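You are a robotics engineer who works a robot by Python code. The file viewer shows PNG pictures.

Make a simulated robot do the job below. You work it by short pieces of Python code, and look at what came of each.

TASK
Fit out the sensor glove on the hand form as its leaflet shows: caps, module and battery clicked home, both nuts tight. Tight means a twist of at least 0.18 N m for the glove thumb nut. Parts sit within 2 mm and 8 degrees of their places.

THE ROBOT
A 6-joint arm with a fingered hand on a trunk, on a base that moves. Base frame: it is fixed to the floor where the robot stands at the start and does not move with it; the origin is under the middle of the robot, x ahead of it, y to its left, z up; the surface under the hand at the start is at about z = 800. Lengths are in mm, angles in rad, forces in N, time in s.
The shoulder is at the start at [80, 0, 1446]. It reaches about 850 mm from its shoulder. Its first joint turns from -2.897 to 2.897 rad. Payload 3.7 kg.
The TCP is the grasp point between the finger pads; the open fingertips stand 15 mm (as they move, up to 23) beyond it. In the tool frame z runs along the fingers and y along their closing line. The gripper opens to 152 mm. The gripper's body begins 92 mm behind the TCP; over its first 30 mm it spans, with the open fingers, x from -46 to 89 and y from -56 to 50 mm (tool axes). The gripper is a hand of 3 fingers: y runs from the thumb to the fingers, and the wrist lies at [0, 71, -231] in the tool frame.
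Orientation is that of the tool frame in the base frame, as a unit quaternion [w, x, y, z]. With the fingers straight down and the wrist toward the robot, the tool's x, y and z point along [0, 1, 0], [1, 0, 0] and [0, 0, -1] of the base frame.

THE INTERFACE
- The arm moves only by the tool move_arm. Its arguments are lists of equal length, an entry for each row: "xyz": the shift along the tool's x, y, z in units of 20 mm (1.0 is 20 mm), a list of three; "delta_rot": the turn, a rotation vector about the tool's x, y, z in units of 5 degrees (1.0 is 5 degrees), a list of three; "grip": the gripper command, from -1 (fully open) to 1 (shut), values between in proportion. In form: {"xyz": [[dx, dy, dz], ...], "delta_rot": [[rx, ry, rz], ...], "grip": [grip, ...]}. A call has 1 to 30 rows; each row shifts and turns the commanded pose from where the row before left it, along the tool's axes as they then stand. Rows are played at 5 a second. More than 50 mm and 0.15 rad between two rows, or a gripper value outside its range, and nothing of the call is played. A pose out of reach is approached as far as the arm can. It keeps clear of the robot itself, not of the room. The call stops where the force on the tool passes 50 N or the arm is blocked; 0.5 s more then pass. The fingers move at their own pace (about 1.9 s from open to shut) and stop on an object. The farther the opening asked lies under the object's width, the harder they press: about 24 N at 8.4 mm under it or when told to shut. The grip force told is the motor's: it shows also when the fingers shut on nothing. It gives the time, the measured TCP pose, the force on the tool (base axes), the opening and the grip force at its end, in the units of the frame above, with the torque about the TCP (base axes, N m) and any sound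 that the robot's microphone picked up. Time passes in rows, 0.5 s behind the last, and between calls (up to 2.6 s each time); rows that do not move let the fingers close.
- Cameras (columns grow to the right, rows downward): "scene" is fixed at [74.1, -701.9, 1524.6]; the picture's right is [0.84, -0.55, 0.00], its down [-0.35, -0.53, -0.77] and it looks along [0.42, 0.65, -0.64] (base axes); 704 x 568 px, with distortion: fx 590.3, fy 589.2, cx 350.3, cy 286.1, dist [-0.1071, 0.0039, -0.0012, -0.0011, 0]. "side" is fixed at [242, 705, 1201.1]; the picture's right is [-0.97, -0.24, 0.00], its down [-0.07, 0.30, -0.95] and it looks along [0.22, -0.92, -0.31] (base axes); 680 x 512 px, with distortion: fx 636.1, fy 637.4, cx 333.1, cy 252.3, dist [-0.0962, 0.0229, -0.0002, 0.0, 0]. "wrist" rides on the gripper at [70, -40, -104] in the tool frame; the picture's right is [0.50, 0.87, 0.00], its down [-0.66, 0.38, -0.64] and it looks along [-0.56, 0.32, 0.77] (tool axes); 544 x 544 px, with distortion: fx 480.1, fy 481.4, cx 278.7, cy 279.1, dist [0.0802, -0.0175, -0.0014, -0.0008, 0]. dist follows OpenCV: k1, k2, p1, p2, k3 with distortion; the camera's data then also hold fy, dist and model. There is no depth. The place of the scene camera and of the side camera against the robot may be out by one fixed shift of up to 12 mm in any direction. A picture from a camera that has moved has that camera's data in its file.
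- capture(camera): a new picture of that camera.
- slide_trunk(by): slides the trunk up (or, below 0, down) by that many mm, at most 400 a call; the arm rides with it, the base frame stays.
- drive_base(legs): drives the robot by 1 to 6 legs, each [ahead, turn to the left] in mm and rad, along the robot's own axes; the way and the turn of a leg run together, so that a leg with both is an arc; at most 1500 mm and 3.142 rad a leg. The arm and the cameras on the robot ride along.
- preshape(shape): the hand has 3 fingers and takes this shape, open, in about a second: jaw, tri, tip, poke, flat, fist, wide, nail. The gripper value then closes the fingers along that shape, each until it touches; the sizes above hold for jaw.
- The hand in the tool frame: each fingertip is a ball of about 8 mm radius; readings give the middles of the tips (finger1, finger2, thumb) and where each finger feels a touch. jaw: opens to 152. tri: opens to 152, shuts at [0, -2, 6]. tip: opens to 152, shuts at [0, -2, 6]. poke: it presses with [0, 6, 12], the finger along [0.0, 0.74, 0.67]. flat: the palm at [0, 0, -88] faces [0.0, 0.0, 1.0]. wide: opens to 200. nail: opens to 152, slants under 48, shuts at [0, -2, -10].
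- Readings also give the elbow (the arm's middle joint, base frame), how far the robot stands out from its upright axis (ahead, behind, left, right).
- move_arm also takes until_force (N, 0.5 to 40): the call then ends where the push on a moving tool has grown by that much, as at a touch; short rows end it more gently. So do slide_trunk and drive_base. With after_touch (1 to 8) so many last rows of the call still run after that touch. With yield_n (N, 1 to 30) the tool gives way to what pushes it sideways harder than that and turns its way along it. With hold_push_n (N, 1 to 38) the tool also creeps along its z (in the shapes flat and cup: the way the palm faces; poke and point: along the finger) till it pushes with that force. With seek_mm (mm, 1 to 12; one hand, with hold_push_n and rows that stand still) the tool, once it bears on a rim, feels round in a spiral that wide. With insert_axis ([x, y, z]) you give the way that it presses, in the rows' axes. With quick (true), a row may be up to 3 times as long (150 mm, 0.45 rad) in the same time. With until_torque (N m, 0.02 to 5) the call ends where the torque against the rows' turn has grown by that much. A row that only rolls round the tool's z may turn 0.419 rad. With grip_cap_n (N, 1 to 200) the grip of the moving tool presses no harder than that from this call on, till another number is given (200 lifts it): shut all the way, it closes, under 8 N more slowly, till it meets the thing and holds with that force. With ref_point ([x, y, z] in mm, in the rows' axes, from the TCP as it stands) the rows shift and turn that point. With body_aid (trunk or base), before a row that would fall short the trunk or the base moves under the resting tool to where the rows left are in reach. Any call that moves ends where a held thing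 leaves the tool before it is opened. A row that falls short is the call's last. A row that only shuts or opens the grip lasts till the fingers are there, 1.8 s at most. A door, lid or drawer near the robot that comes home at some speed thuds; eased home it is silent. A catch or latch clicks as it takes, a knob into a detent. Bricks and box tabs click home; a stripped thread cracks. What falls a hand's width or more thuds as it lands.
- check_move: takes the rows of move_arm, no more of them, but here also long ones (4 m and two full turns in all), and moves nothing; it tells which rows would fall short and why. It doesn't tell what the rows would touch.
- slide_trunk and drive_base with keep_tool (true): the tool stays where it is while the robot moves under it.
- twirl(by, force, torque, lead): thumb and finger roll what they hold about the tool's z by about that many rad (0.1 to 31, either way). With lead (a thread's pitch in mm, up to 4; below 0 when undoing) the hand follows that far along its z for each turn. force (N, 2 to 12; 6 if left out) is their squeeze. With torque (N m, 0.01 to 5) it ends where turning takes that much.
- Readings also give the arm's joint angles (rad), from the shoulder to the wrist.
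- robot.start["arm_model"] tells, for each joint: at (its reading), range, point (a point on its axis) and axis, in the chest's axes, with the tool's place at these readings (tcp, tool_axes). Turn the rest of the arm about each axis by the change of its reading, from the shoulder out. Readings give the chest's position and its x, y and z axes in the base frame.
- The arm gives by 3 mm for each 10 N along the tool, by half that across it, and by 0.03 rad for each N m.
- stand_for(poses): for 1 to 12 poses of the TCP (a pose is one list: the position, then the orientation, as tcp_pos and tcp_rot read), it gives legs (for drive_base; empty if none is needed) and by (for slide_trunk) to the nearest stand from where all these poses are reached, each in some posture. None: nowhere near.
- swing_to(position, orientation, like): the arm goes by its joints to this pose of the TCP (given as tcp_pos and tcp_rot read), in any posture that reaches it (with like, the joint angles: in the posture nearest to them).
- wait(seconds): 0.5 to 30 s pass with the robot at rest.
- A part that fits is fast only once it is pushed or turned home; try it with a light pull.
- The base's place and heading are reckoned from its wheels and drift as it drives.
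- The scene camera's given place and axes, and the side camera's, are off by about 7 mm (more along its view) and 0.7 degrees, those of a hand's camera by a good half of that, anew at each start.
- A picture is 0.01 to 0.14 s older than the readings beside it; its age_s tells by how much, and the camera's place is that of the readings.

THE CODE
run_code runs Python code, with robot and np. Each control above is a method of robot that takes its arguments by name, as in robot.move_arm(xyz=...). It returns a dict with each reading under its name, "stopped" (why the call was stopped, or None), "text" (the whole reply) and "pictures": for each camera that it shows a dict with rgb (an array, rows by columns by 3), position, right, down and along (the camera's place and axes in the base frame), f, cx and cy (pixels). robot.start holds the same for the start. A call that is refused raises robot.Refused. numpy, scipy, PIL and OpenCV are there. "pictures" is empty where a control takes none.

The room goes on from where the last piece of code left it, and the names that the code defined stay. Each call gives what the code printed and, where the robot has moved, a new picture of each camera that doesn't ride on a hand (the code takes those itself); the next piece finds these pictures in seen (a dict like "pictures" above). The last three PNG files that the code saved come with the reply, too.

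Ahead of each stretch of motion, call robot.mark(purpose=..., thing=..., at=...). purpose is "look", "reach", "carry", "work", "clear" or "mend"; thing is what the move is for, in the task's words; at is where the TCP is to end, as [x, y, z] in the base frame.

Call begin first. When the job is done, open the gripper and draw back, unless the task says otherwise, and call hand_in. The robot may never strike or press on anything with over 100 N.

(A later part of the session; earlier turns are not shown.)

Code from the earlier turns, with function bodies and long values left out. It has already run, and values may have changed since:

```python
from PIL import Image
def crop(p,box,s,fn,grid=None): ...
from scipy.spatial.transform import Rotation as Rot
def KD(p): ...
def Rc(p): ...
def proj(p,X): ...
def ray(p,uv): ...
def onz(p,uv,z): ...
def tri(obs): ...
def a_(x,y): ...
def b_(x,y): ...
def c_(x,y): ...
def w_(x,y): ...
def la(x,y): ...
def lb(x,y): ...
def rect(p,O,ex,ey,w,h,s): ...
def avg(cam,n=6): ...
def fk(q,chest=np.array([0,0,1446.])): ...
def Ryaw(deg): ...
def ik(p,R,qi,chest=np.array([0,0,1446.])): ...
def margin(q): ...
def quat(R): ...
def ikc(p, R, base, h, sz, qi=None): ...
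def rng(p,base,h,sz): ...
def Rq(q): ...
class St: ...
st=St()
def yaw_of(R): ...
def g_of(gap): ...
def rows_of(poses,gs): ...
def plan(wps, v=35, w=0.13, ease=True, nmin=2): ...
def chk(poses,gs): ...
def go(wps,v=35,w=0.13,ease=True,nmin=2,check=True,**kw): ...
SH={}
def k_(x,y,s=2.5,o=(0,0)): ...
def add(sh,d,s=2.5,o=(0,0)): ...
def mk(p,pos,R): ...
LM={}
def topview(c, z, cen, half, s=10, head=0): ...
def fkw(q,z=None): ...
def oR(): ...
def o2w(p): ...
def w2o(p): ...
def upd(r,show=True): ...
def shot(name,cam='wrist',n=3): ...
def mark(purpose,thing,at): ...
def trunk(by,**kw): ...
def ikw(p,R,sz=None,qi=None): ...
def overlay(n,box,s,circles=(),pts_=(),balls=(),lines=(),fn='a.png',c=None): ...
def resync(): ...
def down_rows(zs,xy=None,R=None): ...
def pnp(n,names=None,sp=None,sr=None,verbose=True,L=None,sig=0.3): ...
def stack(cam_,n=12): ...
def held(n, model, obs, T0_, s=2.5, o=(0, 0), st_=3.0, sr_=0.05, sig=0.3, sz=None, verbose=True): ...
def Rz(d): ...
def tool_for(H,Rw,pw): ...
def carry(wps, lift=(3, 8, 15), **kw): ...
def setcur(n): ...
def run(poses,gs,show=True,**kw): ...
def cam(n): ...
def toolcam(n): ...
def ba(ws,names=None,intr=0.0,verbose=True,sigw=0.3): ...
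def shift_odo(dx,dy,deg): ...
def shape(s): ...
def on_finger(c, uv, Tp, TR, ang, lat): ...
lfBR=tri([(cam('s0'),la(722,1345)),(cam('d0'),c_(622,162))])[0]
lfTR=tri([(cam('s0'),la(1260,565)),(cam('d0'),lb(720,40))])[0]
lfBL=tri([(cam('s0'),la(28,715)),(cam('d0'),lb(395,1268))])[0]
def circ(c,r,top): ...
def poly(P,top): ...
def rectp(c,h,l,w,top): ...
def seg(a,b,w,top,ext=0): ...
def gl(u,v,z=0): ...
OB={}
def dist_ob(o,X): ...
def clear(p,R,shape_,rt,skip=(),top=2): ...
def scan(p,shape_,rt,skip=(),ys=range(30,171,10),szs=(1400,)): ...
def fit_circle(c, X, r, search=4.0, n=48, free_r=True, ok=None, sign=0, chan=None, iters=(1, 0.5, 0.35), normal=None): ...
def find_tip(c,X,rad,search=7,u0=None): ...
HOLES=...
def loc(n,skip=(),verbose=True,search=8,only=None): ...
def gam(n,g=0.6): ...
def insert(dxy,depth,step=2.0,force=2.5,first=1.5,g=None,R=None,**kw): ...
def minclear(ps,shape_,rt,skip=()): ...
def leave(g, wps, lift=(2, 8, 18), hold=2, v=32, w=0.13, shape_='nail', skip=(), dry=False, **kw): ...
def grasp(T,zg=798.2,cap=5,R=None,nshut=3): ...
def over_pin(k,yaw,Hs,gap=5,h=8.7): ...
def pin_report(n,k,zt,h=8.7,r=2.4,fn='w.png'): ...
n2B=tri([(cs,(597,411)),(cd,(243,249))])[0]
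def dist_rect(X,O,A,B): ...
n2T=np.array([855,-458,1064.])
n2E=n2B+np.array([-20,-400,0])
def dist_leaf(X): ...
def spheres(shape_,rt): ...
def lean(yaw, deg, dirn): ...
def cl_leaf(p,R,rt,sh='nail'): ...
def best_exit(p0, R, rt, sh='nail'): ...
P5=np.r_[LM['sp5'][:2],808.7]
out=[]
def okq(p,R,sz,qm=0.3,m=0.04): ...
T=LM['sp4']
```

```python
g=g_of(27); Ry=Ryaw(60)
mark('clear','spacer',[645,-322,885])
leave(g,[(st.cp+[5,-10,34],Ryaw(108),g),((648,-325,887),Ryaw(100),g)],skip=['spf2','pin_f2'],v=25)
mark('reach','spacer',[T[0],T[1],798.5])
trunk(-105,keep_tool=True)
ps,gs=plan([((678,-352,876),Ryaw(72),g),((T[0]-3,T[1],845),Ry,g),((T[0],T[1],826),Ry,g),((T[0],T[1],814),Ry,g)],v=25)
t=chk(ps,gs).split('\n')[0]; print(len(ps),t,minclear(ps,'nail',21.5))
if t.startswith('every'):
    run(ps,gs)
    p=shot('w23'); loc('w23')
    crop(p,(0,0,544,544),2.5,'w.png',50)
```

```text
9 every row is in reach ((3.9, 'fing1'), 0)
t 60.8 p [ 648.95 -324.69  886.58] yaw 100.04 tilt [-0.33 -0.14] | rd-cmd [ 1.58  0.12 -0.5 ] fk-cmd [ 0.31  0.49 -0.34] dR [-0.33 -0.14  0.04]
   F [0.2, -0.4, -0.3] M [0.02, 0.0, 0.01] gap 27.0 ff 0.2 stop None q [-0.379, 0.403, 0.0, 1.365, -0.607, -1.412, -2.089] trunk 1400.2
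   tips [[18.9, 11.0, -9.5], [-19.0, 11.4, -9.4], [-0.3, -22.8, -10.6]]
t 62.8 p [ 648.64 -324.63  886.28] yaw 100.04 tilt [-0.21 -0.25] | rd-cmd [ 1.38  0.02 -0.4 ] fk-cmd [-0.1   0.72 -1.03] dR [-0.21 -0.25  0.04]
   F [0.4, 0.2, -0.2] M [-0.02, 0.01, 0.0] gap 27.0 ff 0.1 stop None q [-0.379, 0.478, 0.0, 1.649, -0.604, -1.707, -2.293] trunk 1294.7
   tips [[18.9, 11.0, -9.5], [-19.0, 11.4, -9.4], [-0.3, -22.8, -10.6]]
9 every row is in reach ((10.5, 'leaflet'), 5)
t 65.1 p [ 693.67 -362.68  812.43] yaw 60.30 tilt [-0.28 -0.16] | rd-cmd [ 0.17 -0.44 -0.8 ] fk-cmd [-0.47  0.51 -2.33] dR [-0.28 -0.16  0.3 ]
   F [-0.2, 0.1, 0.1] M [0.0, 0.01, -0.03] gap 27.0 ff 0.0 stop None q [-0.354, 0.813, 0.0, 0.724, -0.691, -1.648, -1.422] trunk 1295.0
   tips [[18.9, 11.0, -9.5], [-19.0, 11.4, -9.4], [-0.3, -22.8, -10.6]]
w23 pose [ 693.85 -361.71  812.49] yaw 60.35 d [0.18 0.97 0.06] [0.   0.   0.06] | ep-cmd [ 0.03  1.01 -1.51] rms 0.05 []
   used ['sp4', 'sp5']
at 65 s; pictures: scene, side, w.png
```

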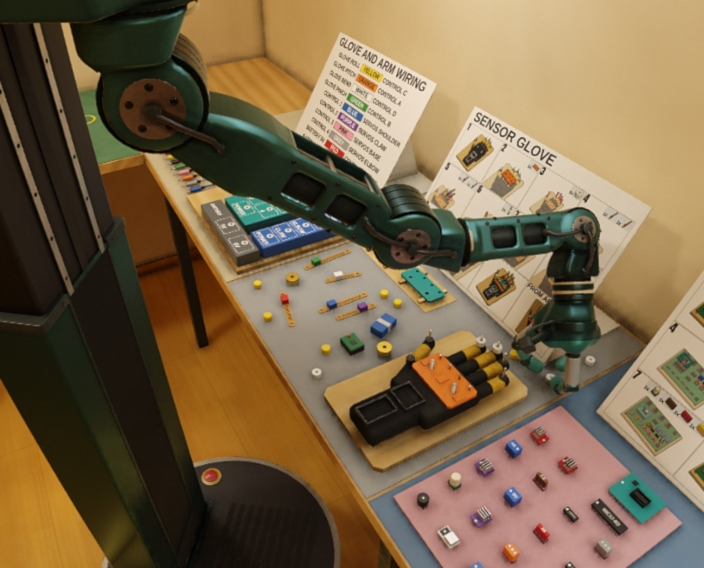

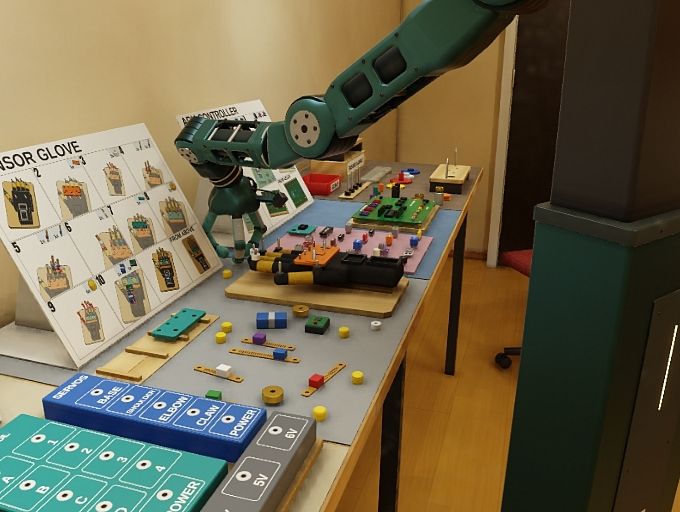

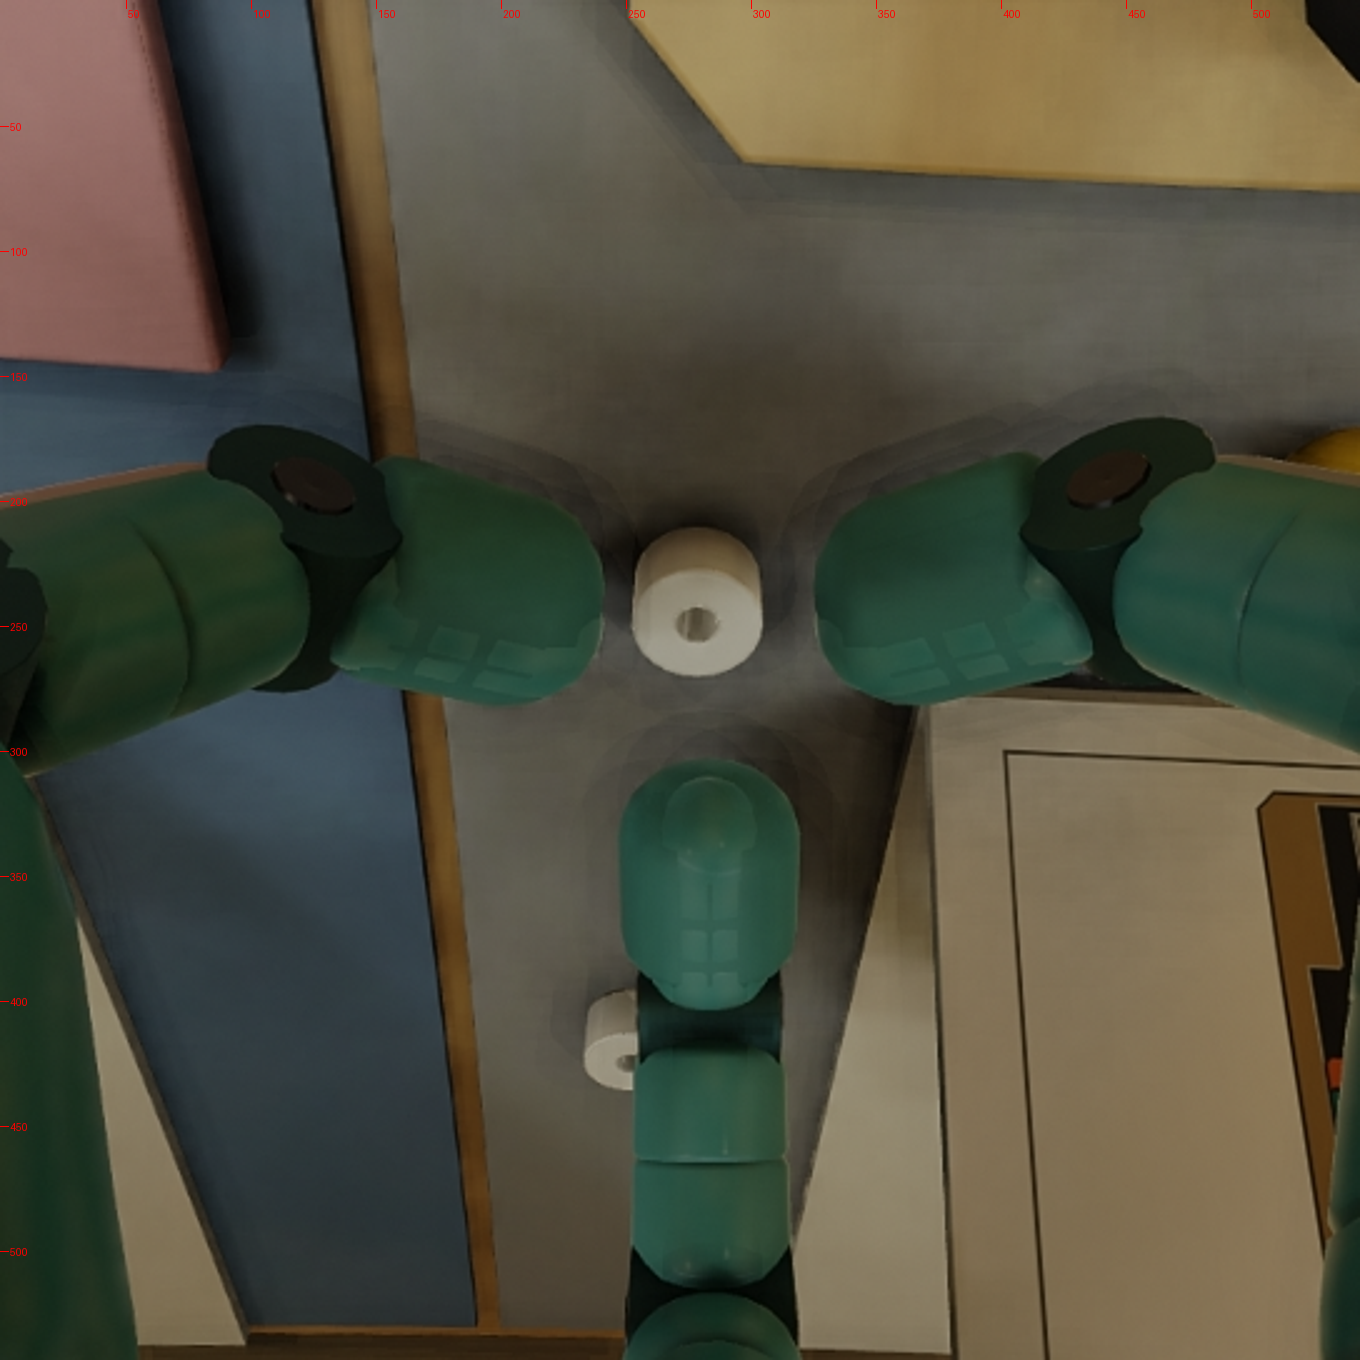

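```python
c=cam('w23')
def on_plane(c,uv,O,n):
    d=ray(c,uv); t=(n@(O-c['position']))/(d@n); return c['position']+d*t[:,None]
nl=np.cross(lfBL-lfBR,lfTR-lfBR); nl/=np.linalg.norm(nl)
print('edge',on_plane(c,[k_(930,705),k_(940,1000),k_(952,1350)],lfBR,nl),'lf4 off plane',(LM['lf4']-lfBR)@nl,(LM['lf3']-lfBR)@nl)
print('edge w15',on_plane(cam('w15'),[k_(271,678,2.2),k_(150,1195,2.2)],lfBR,nl))
print('foot1',onz(c,[k_(918,708),k_(800,1180)],800),'foot2',onz(c,[k_(40,785),k_(248,1328)],799),'wall',onz(c,k_(400,1337),799))
setcur('w23')
grasp(T,R=Ry)
del OB['sp4']; del HOLES['sp4']
p=shot('w24'); t=fit_circle(toolcam('w24'),[0,0,-10.5],2.4,search=5); print(t)
if t is not None and t[3]>0.6 and st.r['finger_gap']>9:
    tp,Ry=over_pin('f3',80,t[1])
    mark('carry','spacer',tp-[0,0,15])
    carry([(st.cp+[-5,0,58],Ryaw(62),1),(tp+[28,-20,22],Ryaw(76),1),(tp+[0,0,12],Ry,1),(tp,Ry,1)],lift=(4,12,20),v=25)
    p=shot('w25'); loc('w25'); off=pin_report('w25','f3',-10.5)
```

```text
edge [[ 708.68 -333.88  805.1 ]
 [ 726.2  -335.1   835.87]
 [ 743.13 -336.5   865.64]] lf4 off plane -2.38142527471252 -3.331221666307
edge w15 [[ 708.03 -335.03  804.11]
 [ 757.11 -338.28  890.31]]
foot1 [[ 713.53 -334.09  800.  ]
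 [ 832.03 -342.93  800.  ]] foot2 [[ 728.62 -451.94  799.  ]
 [ 895.8  -462.33  799.  ]] wall [ 901.51 -429.72  799.  ]
t 67.8 p [ 694.61 -363.21  798.29] yaw 59.71 tilt [-0.17 -0.19] | rd-cmd [ 0.38 -0.34  0.3 ] fk-cmd [ 1.2  -0.64 -0.11] dR [-0.17 -0.19 -0.29]
   F [-0.2, 0.3, 0.0] M [-0.01, -0.01, 0.04] gap 12.3 ff 4.7 stop None q [-0.353, 0.848, 0.0, 0.599, -0.688, -1.581, -1.36] trunk 1295.0
   tips [[11.4, 6.8, -10.4], [-12.1, 7.6, -11.1], [-0.1, -13.8, -9.9]]
   >> mean force: [0.22, 0.16, -0.2]
   >> touch: [[7.8, 3.1, -9.8], [-6.1, 4.5, -11.0], [0.9, -6.5, -10.5]]
(array([283.49, 279.47]), array([  1.  ,  -0.16, -10.5 ]), np.float64(2.339564782327032), np.float64(0.875))
t 70.4 p [ 624.58 -318.79  869.9 ] yaw 79.62 tilt [ 0.11 -0.01] | rd-cmd [ 2.02 -1.05  0.3 ] fk-cmd [ 2.07 -0.51  0.89] dR [ 0.11 -0.01 -0.38]
   F [0.7, 0.1, 0.7] M [-0.02, 0.02, 0.0] gap 12.2 ff 5.2 stop None q [-0.391, 0.463, 0.0, 1.611, -0.726, -1.868, -2.007] trunk 1295.0
   tips [[11.4, 6.8, -10.4], [-12.1, 7.6, -11.1], [-0.1, -13.8, -9.9]]
   >> touch: [[7.3, 3.2, -10.2], [-6.4, 3.8, -10.8], [1.1, -7.7, -9.5]]
w25 pose [ 625.08 -318.15  869.46] yaw 79.88 d [ 0.5   0.64 -0.43] [0.1  0.04 0.26] | ep-cmd [ 2.54 -0.14  0.16] rms 0.17 []
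   used ['f4', 'sp5']
in hand [  0.95  -0.12 -10.5 ] 2.41 1.0 | hole-pin [ 2.6  -0.11  5.16]
at 70 s; pictures: scene, side, w.png
```

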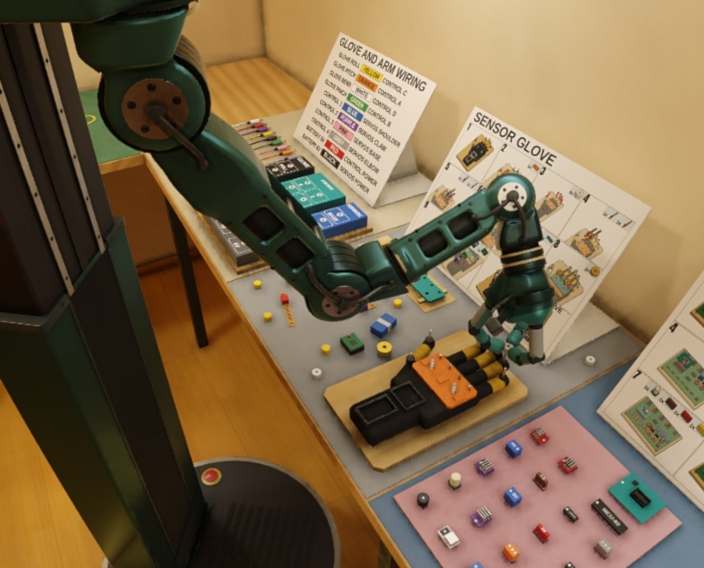

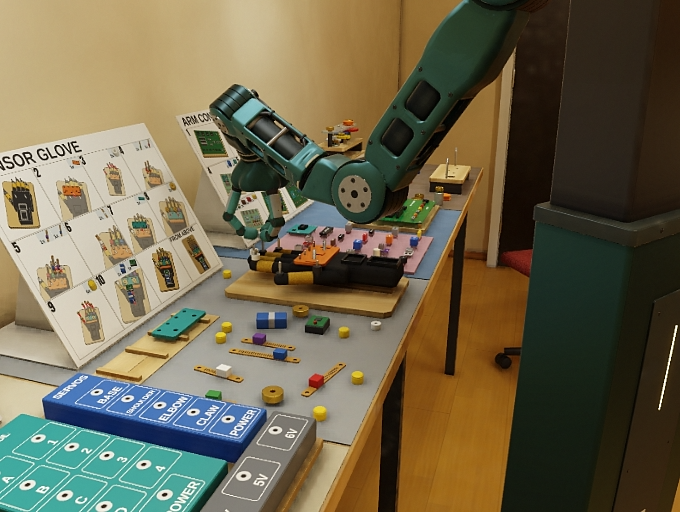

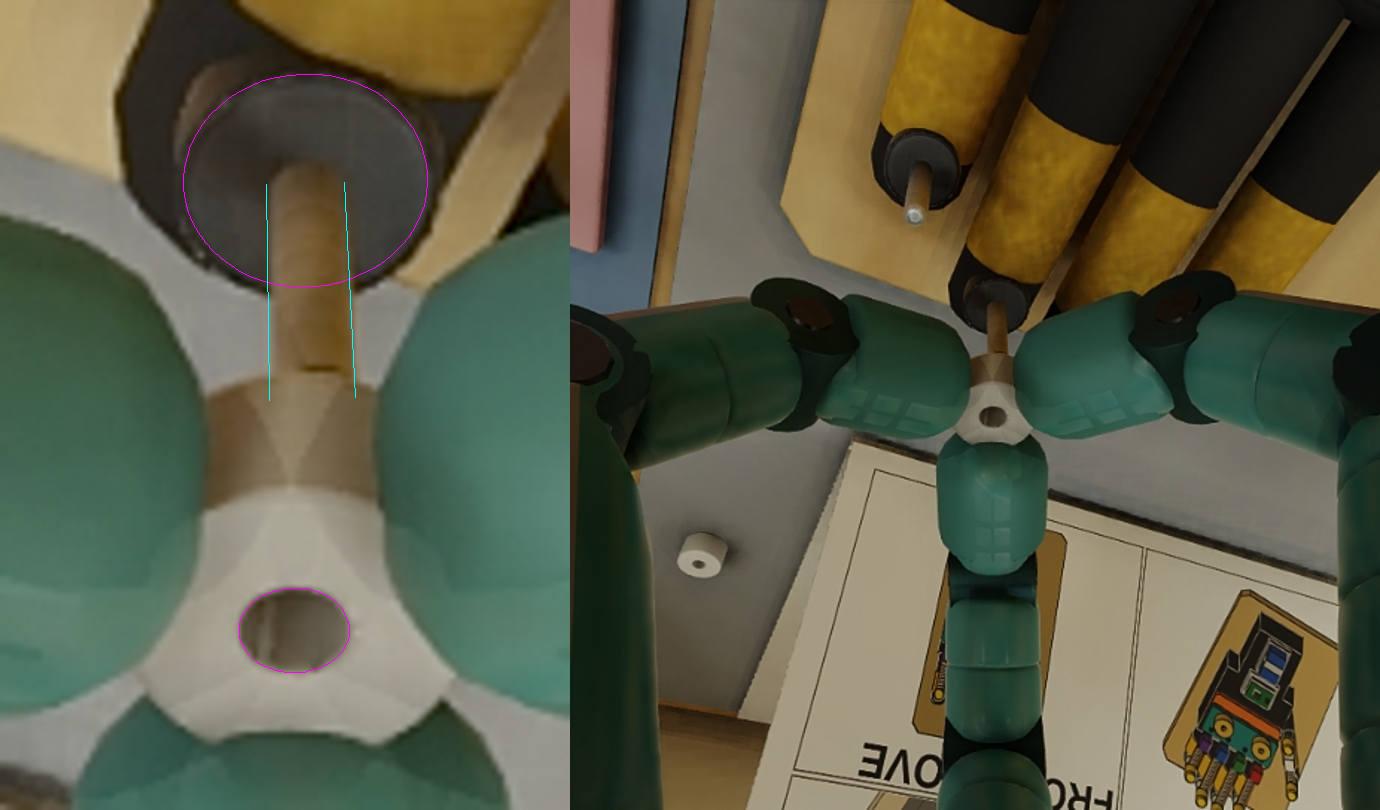

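```python
setcur('w25')
r=insert([-2.0,0.3],16.0,first=1.0,step=2.0,force=5)
p=shot('w26'); loc('w26'); off=pin_report('w26','f3',-10.5)
```

```text
t 72.2 p [ 620.73 -319.06  863.22] yaw 79.62 tilt [ 0.11 -0.01] | rd-cmd [-2.23 -1.96 10.44] fk-cmd [-2.45 -0.46  9.07] dR [-0.1  -0.04 -0.26]
   F [-0.2, -1.4, 2.6] M [0.0, 0.0, -0.01] gap 13.0 ff 5.4 stop stopped in row 7: the force on the tool changed by as much as was asked; the commanded pose now lies on the row's line, as far along as the tool got q [-0.389, 0.445, 0.0, 1.611, -0.723, -1.854, -1.997] trunk 1295.0
   tips [[11.4, 6.8, -10.4], [-12.1, 7.6, -11.1], [-0.1, -14.4, -11.6]]
   >> touch: [[6.6, 3.3, -11.1], [-5.6, 4.1, -11.0], [1.1, -6.9, -11.0]]
   >> stopped in row 7: the force on the tool changed by as much as was asked; the commanded pose now lies on the row's line, as far along as the tool got
   (resync)
w26 pose [ 621.46 -317.78  863.17] yaw 79.86 d [ 0.72  1.28 -0.04] [0.06 0.13 0.24] | ep-cmd [ 0.72  1.28 -0.04] rms 0.24 []
   used ['f1', 'f2', 'f4', 'sp5']
in hand [  0.23   0.66 -10.5 ] 2.48 1.0 | hole-pin [-0.17  0.91 -1.12]
at 72 s; pictures: scene, side, w.png
```

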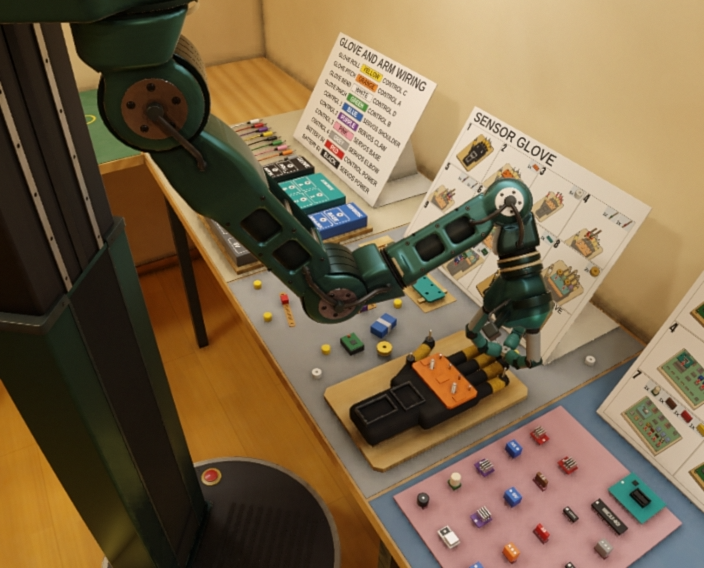

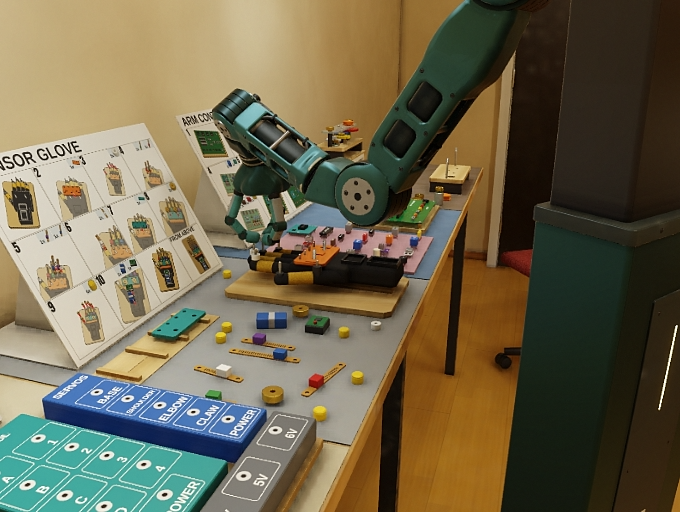

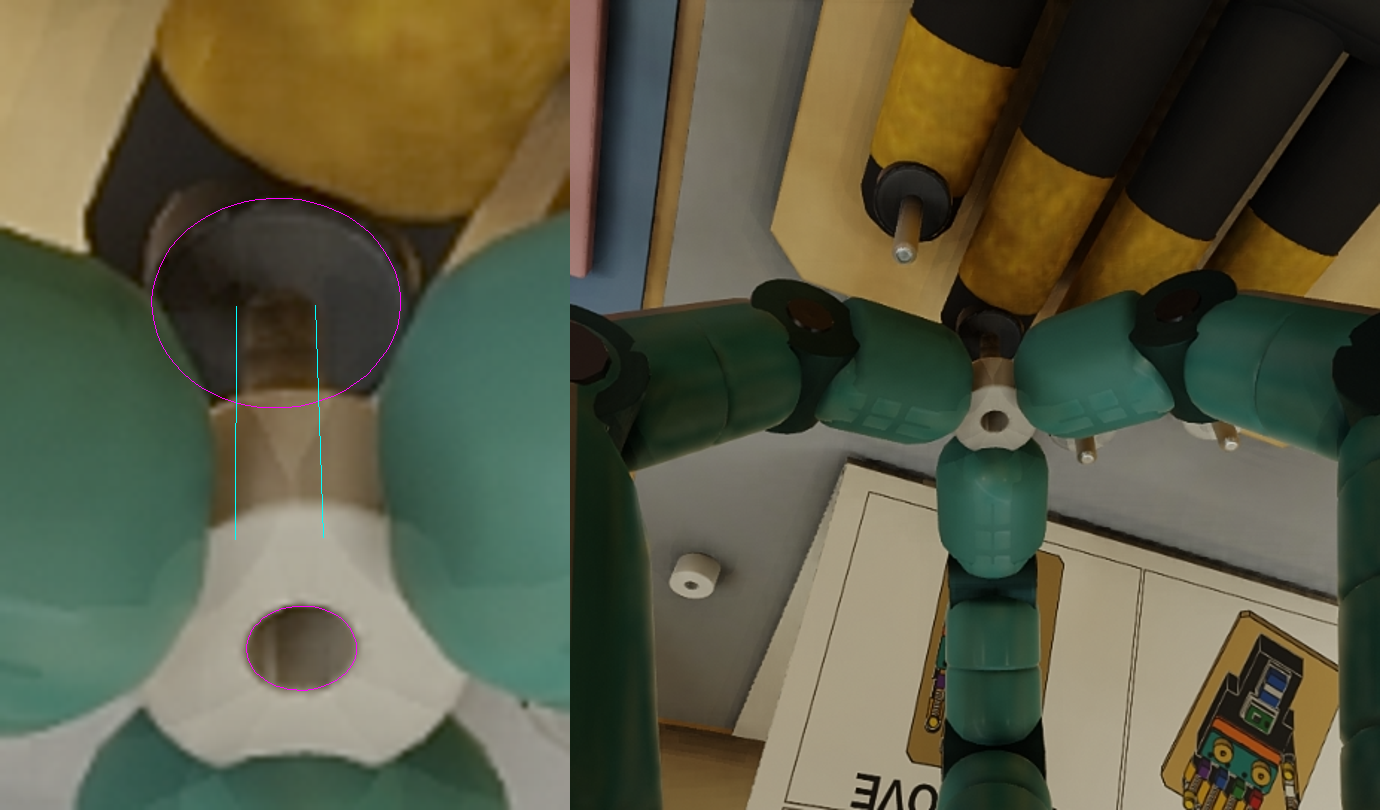

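```python
ims=[]
for n,k,box in [('w26','f4f',(185,95,275,185)),('w22','f3f',(210,135,300,230)),('w26','f3f',(235,190,325,280))]:
    SH['_g']=gam(n,0.55); c=cam(n); P=LM[k[:-1]]; v=P-c['position']; e=np.cross(v,[0,0,1]); e/=np.linalg.norm(e)
    ims.append(overlay('_g',box,5,circles=[(LM[k],6.3),(LM[k],2),(P,1.2)],c=c,fn=None)); del SH['_g']
im=Image.new('RGB',(1350,475))
for i,a in enumerate(ims): im.paste(a,(450*i,0))
im.save('a.png')
r=upd(robot.wait(seconds=0.6))
```

```text
t 72.8 p [ 620.73 -319.11  863.32] yaw 79.62 tilt [ 0.11 -0.01] | rd-cmd [ 0.11 -0.85  0.88] fk-cmd [-0.11  0.75 -0.68] dR [-0.1  -0.04 -0.26]
   F [-0.4, 0.1, 2.3] M [0.0, 0.0, 0.0] gap 12.1 ff 4.9 stop None q [-0.389, 0.445, 0.0, 1.611, -0.723, -1.854, -1.997] trunk 1295.0
   tips [[11.4, 6.8, -10.4], [-12.1, 7.6, -11.1], [0.0, -13.1, -10.6]]
   >> mean force: [-0.62, -0.05, 2.14]
   >> touch: [[7.5, 2.6, -11.9], [-5.6, 4.2, -10.4], [1.2, -7.4, -11.6]]
at 73 s; pictures: scene, side, a.png
```

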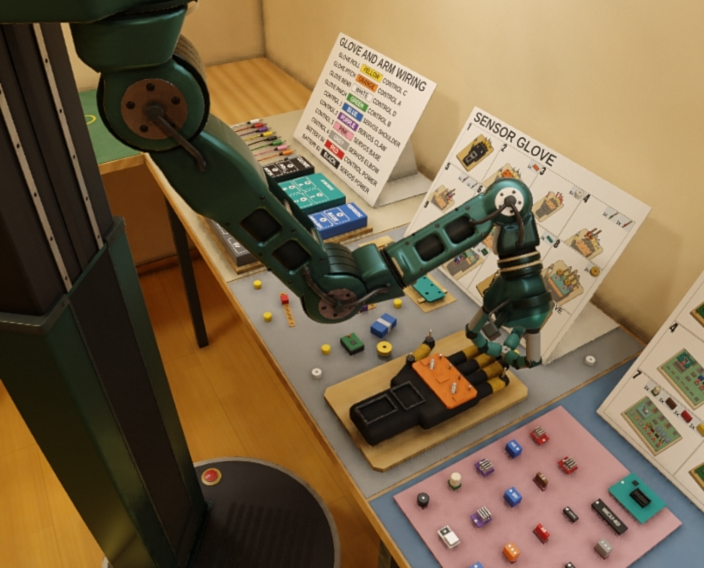

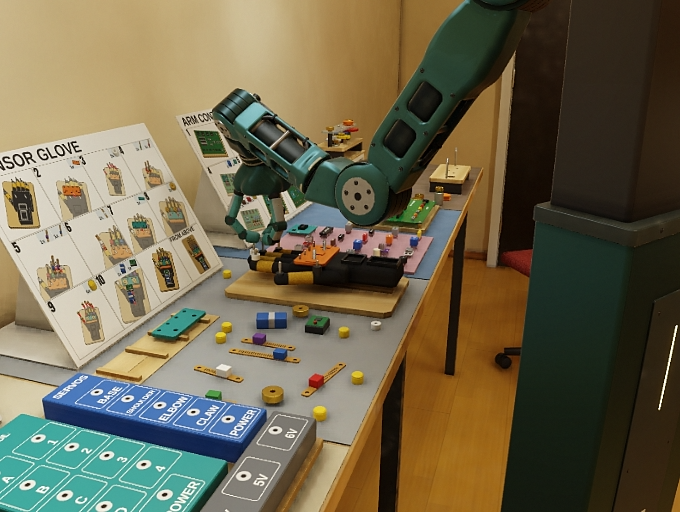

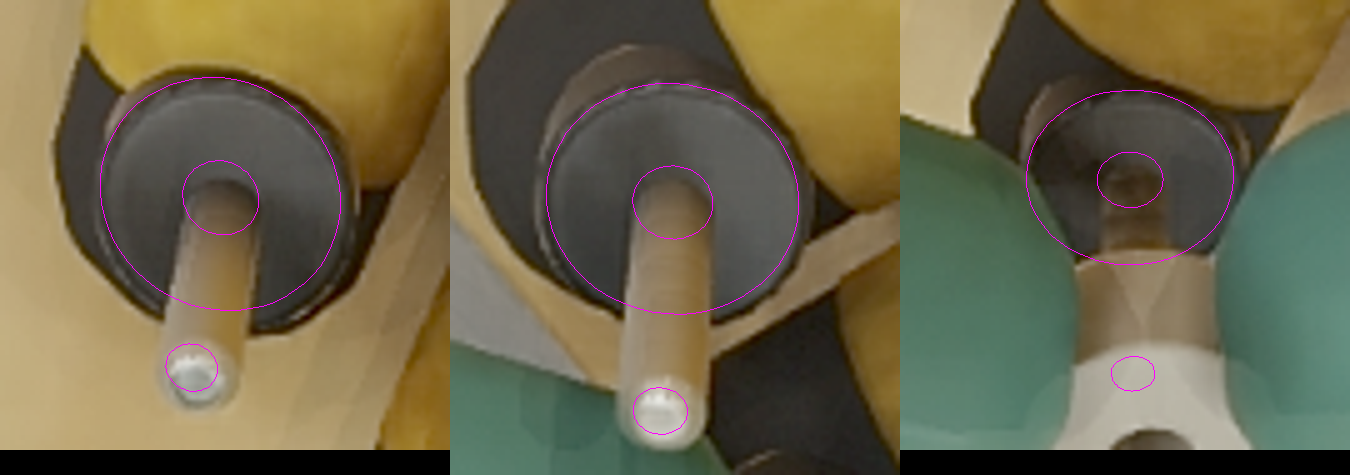

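```python
setcur('w26'); p0=st.cp.copy()
d=[(0.5,0,0.3),(1.0,-0.1,0.3),(1.3,-0.1,-0.2),(1.3,-0.1,-1.2),(1.3,-0.1,-2.7),(1.3,-0.1,-4.5),(1.3,-0.1,-6.5),(1.3,-0.1,-8.5),(1.3,-0.1,-10)]
r=run([(p0+np.array(x),st.cR) for x in d],[1]*len(d),until_force=5)
p=shot('w27'); loc('w27'); off=pin_report('w27','f3',-10.5)
```

```text
t 75.1 p [ 623.37 -318.57  853.16] yaw 79.62 tilt [ 0.11 -0.01] | rd-cmd [ 0.81 -0.17  0.13] fk-cmd [ 0.42 -1.22 -0.16] dR [-0.06 -0.13 -0.24]
   F [0.1, 0.7, -0.1] M [-0.03, 0.0, -0.01] gap 12.2 ff 4.7 stop None q [-0.389, 0.442, 0.0, 1.578, -0.716, -1.826, -1.97] trunk 1295.0
   tips [[11.4, 6.8, -10.4], [-11.7, 7.1, -9.5], [-0.1, -14.6, -10.8]]
   >> touch: [[6.3, 2.7, -10.3], [-6.5, 4.0, -9.3], [1.9, -7.3, -11.3]]
w27 pose [ 623.51 -318.16  852.77] yaw 79.87 d [ 0.13  0.41 -0.39] [0.11 0.07 0.25] | ep-cmd [ 0.75 -0.29 -0.41] rms 0.13 []
   used ['f1', 'f4', 'sp5']
in hand [  0.81   0.31 -10.5 ] 2.5 0.7083333333333334 | hole-pin [  1.24   0.28 -11.53]
at 75 s; pictures: scene, side, w.png
```

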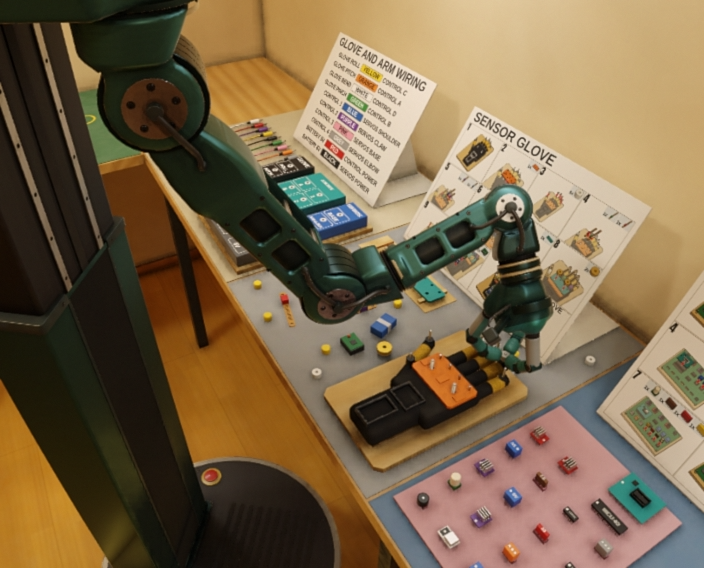

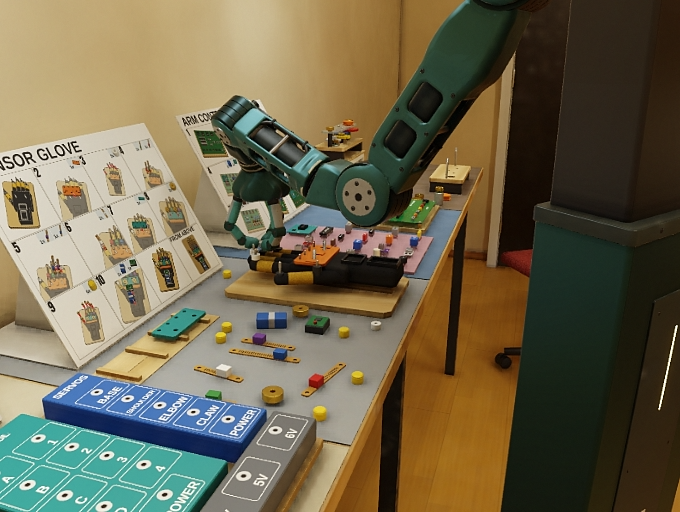

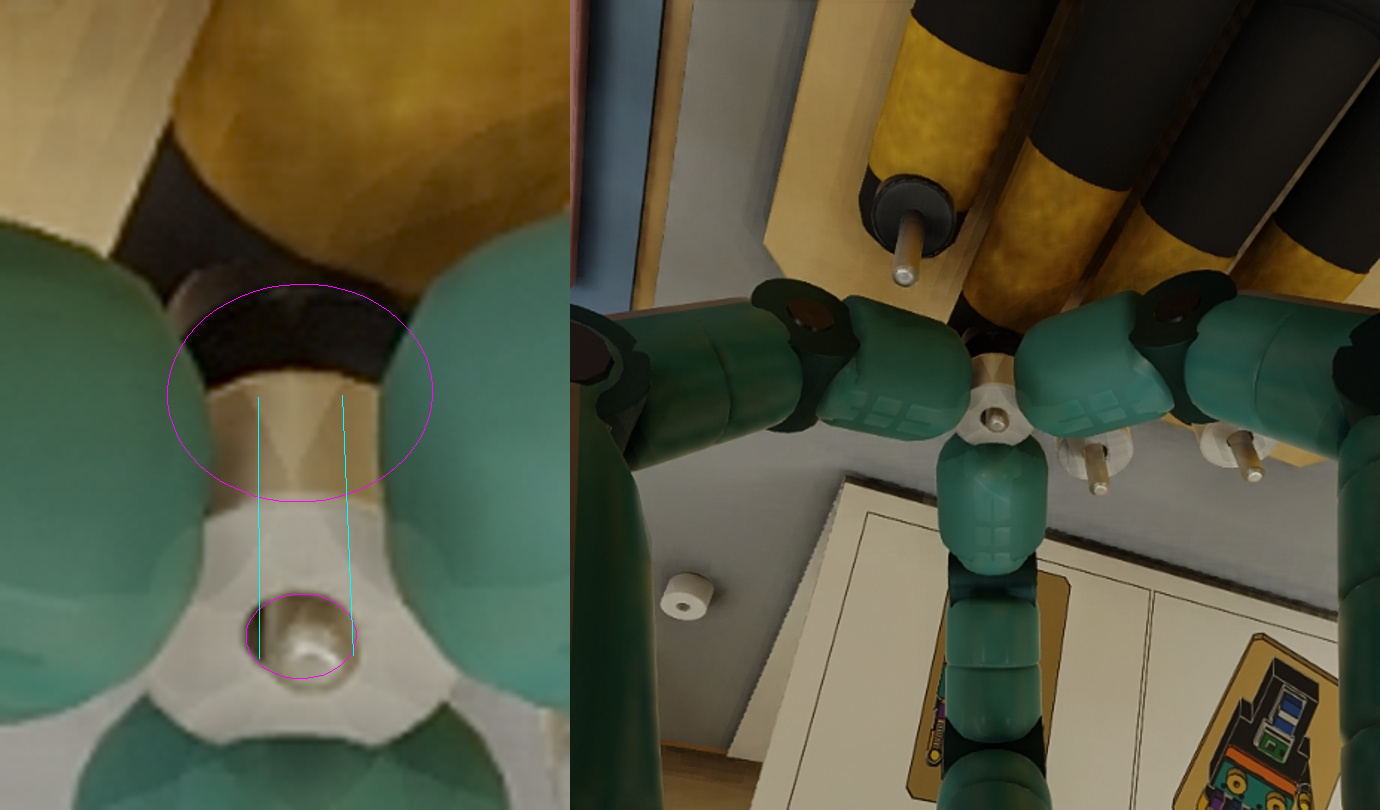

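```python
OB['spf3']=circ(LM['f3'],7.5,855.8)
c=cam('w27'); u=fit_circle(c,LM['sp5'],2.4); print(u, fit_circle(cam('w25'),LM['sp5'],2.4)[1])
lfBR=np.array([708.3,-334.0,804.5])-1.3*nl; lfTR=np.array([856,-343.5,1064.])-1.3*nl; lfBL=lfBL-1.3*nl
n2B=np.array([709.5,-450.5,801]); n2T=np.array([855,-459.5,1064.]); n2E=n2B+np.array([-20,-400,0])
from scipy.optimize import minimize
def RL(yaw,lx,ly): return lean(yaw,np.hypot(lx,ly),np.degrees(np.arctan2(ly,lx)))
SP=spheres('nail',20)
def dl(p,R): return dist_leaf(p+SP[:,:3]@R.T)-SP[:,3]
def smin(d,k=2.0): m=d.min(); return m-np.log(np.exp(-k*(d-m)).sum())/k
for lam in (0.6,0.35,0.2):
    def f(x):
        R=RL(*x); p=P5+R[:,2]*10.5
        return -smin(np.r_[dl(p,R),dl(p+[0,0,12],R)])+lam*np.hypot(x[1],x[2])
    for y0 in (100,115):
        r=minimize(f,[y0,-2,-9],method='Nelder-Mead'); R=RL(*r.x); p=P5+R[:,2]*10.5
        print(lam,r.x,dl(p,R).min().round(1),dl(p+[0,0,12],R).min().round(1),[sz for sz in range(1300,1100,-20) if okq(p,R,sz)][:2])
```

```text
(array([ 75.44, 407.06]), array([ 780.53, -373.33,  808.7 ]), np.float64(2.2377505386420156), np.float64(0.9791666666666666)) [ 780.51 -373.38  808.7 ]
0.6 [110.58   1.43 -11.63] 6.7 6.0 [1200, 1180]
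0.6 [110.58   1.43 -11.63] 6.7 6.0 [1200, 1180]
0.35 [110.42   1.61 -11.69] 6.7 6.0 [1200, 1180]
0.35 [110.42   1.61 -11.69] 6.7 6.0 [1200, 1180]
0.2 [110.25   1.81 -11.73] 6.7 6.0 [1200, 1180]
0.2 [110.25   1.81 -11.73] 6.7 6.0 [1200, 1180]
at 75 s; pictures: none, as the robot has not moved
```

```python
xg=np.array([108,-0.5,-10.5]); RG5=RL(*xg); G5=P5+RG5[:,2]*10.5
print(G5,dl(G5,RG5).min(),dl(G5+[0,0,13],RG5).min(),[sz for sz in range(1300,1100,-20) if okq(G5,RG5,sz)][:2])
dxs=np.array([0,-12,-25,-40,-55,-70,-90])
def mkpath(x):
    W_=np.r_[[np.r_[0,13,xg]],x.reshape(-1,5)]
    return np.c_[dxs,W_]
def evalp(W_,n=3):
    out=[]
    for i in range(len(W_)-1):
        for t in np.arange(1,n+1)/n:
            w=W_[i]*(1-t)+W_[i+1]*t; out.append(dl(G5+w[:3],RL(*w[3:])).min())
    return np.array(out)
def cost(x):
    W_=mkpath(x); e=evalp(W_)
    d2=np.diff(np.diff(W_[:,1:],axis=0)/np.diff(dxs)[:,None]*-15,axis=0)
    return np.sum(np.maximum(8-e,0)**2)+0.03*np.sum(d2**2*np.array([1,1,0.5,2,2]))+0.5*np.sum(np.maximum(13-W_[:,2],0)**2)+0.002*np.sum((W_[-1,1:]-[0,65,105,0,0])**2)+0.05*np.sum(np.maximum(100-W_[:,3],0)**2)
best=None
for y0 in (0,-8):
  for lx in (0,-10):
    x0=np.array([[y0,13-0.5*d,108,lx,-10] for d in dxs[1:]]).ravel().astype(float)
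    r=minimize(cost,x0,method='BFGS',options=dict(maxiter=60))
    if best is None or r.fun<best.fun: best=r
W5=mkpath(best.x); print(W5); print(evalp(W5).round(1))
print([[sz for sz in range(1300,1100,-20) if okq(G5+w[:3],RL(*w[3:]),sz)][:1] for w in W5])
```

```text
[ 780.59 -371.29  798.38] 4.023615389561613 3.6874236126184634 [1220, 1200]
[[  0.     0.    13.   108.    -0.5  -10.5 ]
 [-12.     0.84  22.77  99.65  -5.59 -14.66]
 [-25.     6.52  30.16  97.25  -5.75 -16.24]
 [-40.    11.76  36.5   94.5   -1.76 -16.89]
 [-55.     8.3   41.99  92.6    3.45 -18.24]
 [-70.    -1.64  47.23  94.98   8.43 -20.5 ]
 [-90.   -13.64  56.38  99.75  13.76 -22.92]]
[ 4.4  6.9  7.8  9.5  9.4  8.6  8.6  8.3  8.1  7.5  7.5  7.8  8.   7.5  8.   9.  12.4 17.3]
[[1220], [1280], [1300], [1300], [1280], [1260], [1240]]
at 75 s; pictures: none, as the robot has not moved
```

```python
def cost(x):
    W_=mkpath(x); e=evalp(W_)
    d2=np.diff(np.diff(W_[:,1:],axis=0)/np.diff(dxs)[:,None]*-15,axis=0)
    return np.sum(np.maximum(6.5-e,0)**2)+0.03*np.sum(d2**2*np.array([1,1,0.5,2,2]))+0.5*np.sum(np.maximum(13-W_[:,2],0)**2)+0.002*np.sum((W_[-1,1:3]-[5,70])**2)+0.02*np.sum((W_[2:,4:]-[0,-9])**2)+0.01*np.sum((W_[1:,3]-98)**2)
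best=None
for sl in (0.5,0.9):
  for y0 in (-6,4):
    x0=np.array([[y0,13-sl*d,96,-2,-11] for d in dxs[1:]]).ravel().astype(float)
    r=minimize(cost,x0,method='BFGS',options=dict(maxiter=70)); print(r.fun)
    if best is None or r.fun<best.fun: best=r
W5=mkpath(best.x); print(W5); print(evalp(W5).round(1))
print([[sz for sz in range(1300,1100,-20) if okq(G5+w[:3],RL(*w[3:]),sz)][-1:] for w in W5],[[sz for sz in range(1300,1100,-20) if okq(G5+w[:3],RL(*w[3:]),sz)][:1] for w in W5])
```

```text
12.578237743137402
12.580121293919849
12.595086521067216
13.272355405768671
[[  0.     0.    13.   108.    -0.5  -10.5 ]
 [-12.    -0.57  17.37  97.72  -0.95 -12.77]
 [-25.     2.84  22.59  94.4   -0.81 -12.42]
 [-40.     6.31  29.27  92.95  -0.14 -10.55]
 [-55.     3.03  36.71  90.62   0.57 -10.08]
 [-70.    -3.75  45.09  89.19   1.03 -10.47]
 [-90.   -11.38  57.79  92.66   1.   -10.38]]
[ 4.6  5.8  6.2  6.6  6.4  7.   8.2  6.3  6.5  6.3  8.   6.5  6.6  6.8  6.3  6.5 10.3 16.3]
[[1120], [1120], [1120], [1120], [1120], [1120], [1120]] [[1220], [1240], [1260], [1300], [1300], [1300], [1300]]
at 75 s; pictures: none, as the robot has not moved
```

```python
setcur('w27'); g=g_of(24.5)
wp=[(G5+w[:3],RL(*w[3:]),g) for w in W5[::-1]]
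mark('reach','spacer',G5)
r=leave(g,[(st.cp+[8,-8,32],Ryaw(82),g),((662,-365,882),RL(90,0.5,-6),g),wp[0]],skip=['spf3','pin_f3'],v=25)
if r is not None:
    trunk(-80,keep_tool=True)
    ps,gs=plan(wp[1:4],v=8,w=0.06,ease=False)
    t=chk(ps,gs).split('\n')[0]; print(len(ps),t,minclear(ps,'nail',20))
    if t.startswith('every'): run(ps,gs,until_force=3)
    p=shot('w28'); loc('w28'); shot('s28','scene')
    crop(p,(0,0,544,544),1.6,'w.png',50); crop(SH['s28'],(500,220,704,440),4.5,'a.png')
```

```text
12 every row is in reach ((5.0, 'spf2'), 0)
t 78.8 p [ 689.12 -383.93  855.8 ] yaw 92.43 tilt [10.08  0.95] | rd-cmd [-1.07 -1.53 -0.07] fk-cmd [-1.87 -0.99 -0.67] dR [-0.31 -0.01 -0.18]
   F [0.0, -0.7, -0.5] M [0.03, -0.03, -0.03] gap 23.7 ff 0.1 stop None q [-0.23, 0.745, 0.0, 1.061, -0.45, -1.539, -2.147] trunk 1295.0
   tips [[17.1, 9.4, -9.8], [-17.4, 10.4, -9.9], [0.3, -20.2, -10.4]]
t 80.7 p [ 689.74 -384.23  856.48] yaw 92.43 tilt [9.97 0.95] | rd-cmd [-0.57 -1.74  0.33] fk-cmd [-1.12 -1.39  0.29] dR [-0.42 -0.01 -0.18]
   F [-0.3, 0.7, 0.5] M [-0.01, 0.04, 0.02] gap 23.7 ff 0.0 stop None q [-0.23, 0.812, 0.0, 1.239, -0.459, -1.758, -2.251] trunk 1215.3
   tips [[17.1, 9.4, -9.8], [-17.4, 10.4, -9.9], [0.3, -20.2, -10.4]]
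8 every row is in reach ((5.8, 'leaflet'), 3)
t 83.5 p [ 740.25 -365.95  827.65] yaw 92.75 tilt [10.45  0.07] | rd-cmd [ 0.07 -0.89  0.65] fk-cmd [-0.75 -1.06 -0.65] dR [-0.11  0.25 -0.21]
   F [0.0, -1.1, -0.3] M [-0.01, -0.01, 0.01] gap 23.7 ff 0.0 stop None q [-0.295, 0.918, 0.0, 0.902, -0.454, -1.567, -2.087] trunk 1215.3
   tips [[17.1, 9.4, -9.8], [-17.4, 10.4, -9.9], [0.3, -20.2, -10.4]]
no landmarks
at 84 s; pictures: scene, side, w.png, a.png
```

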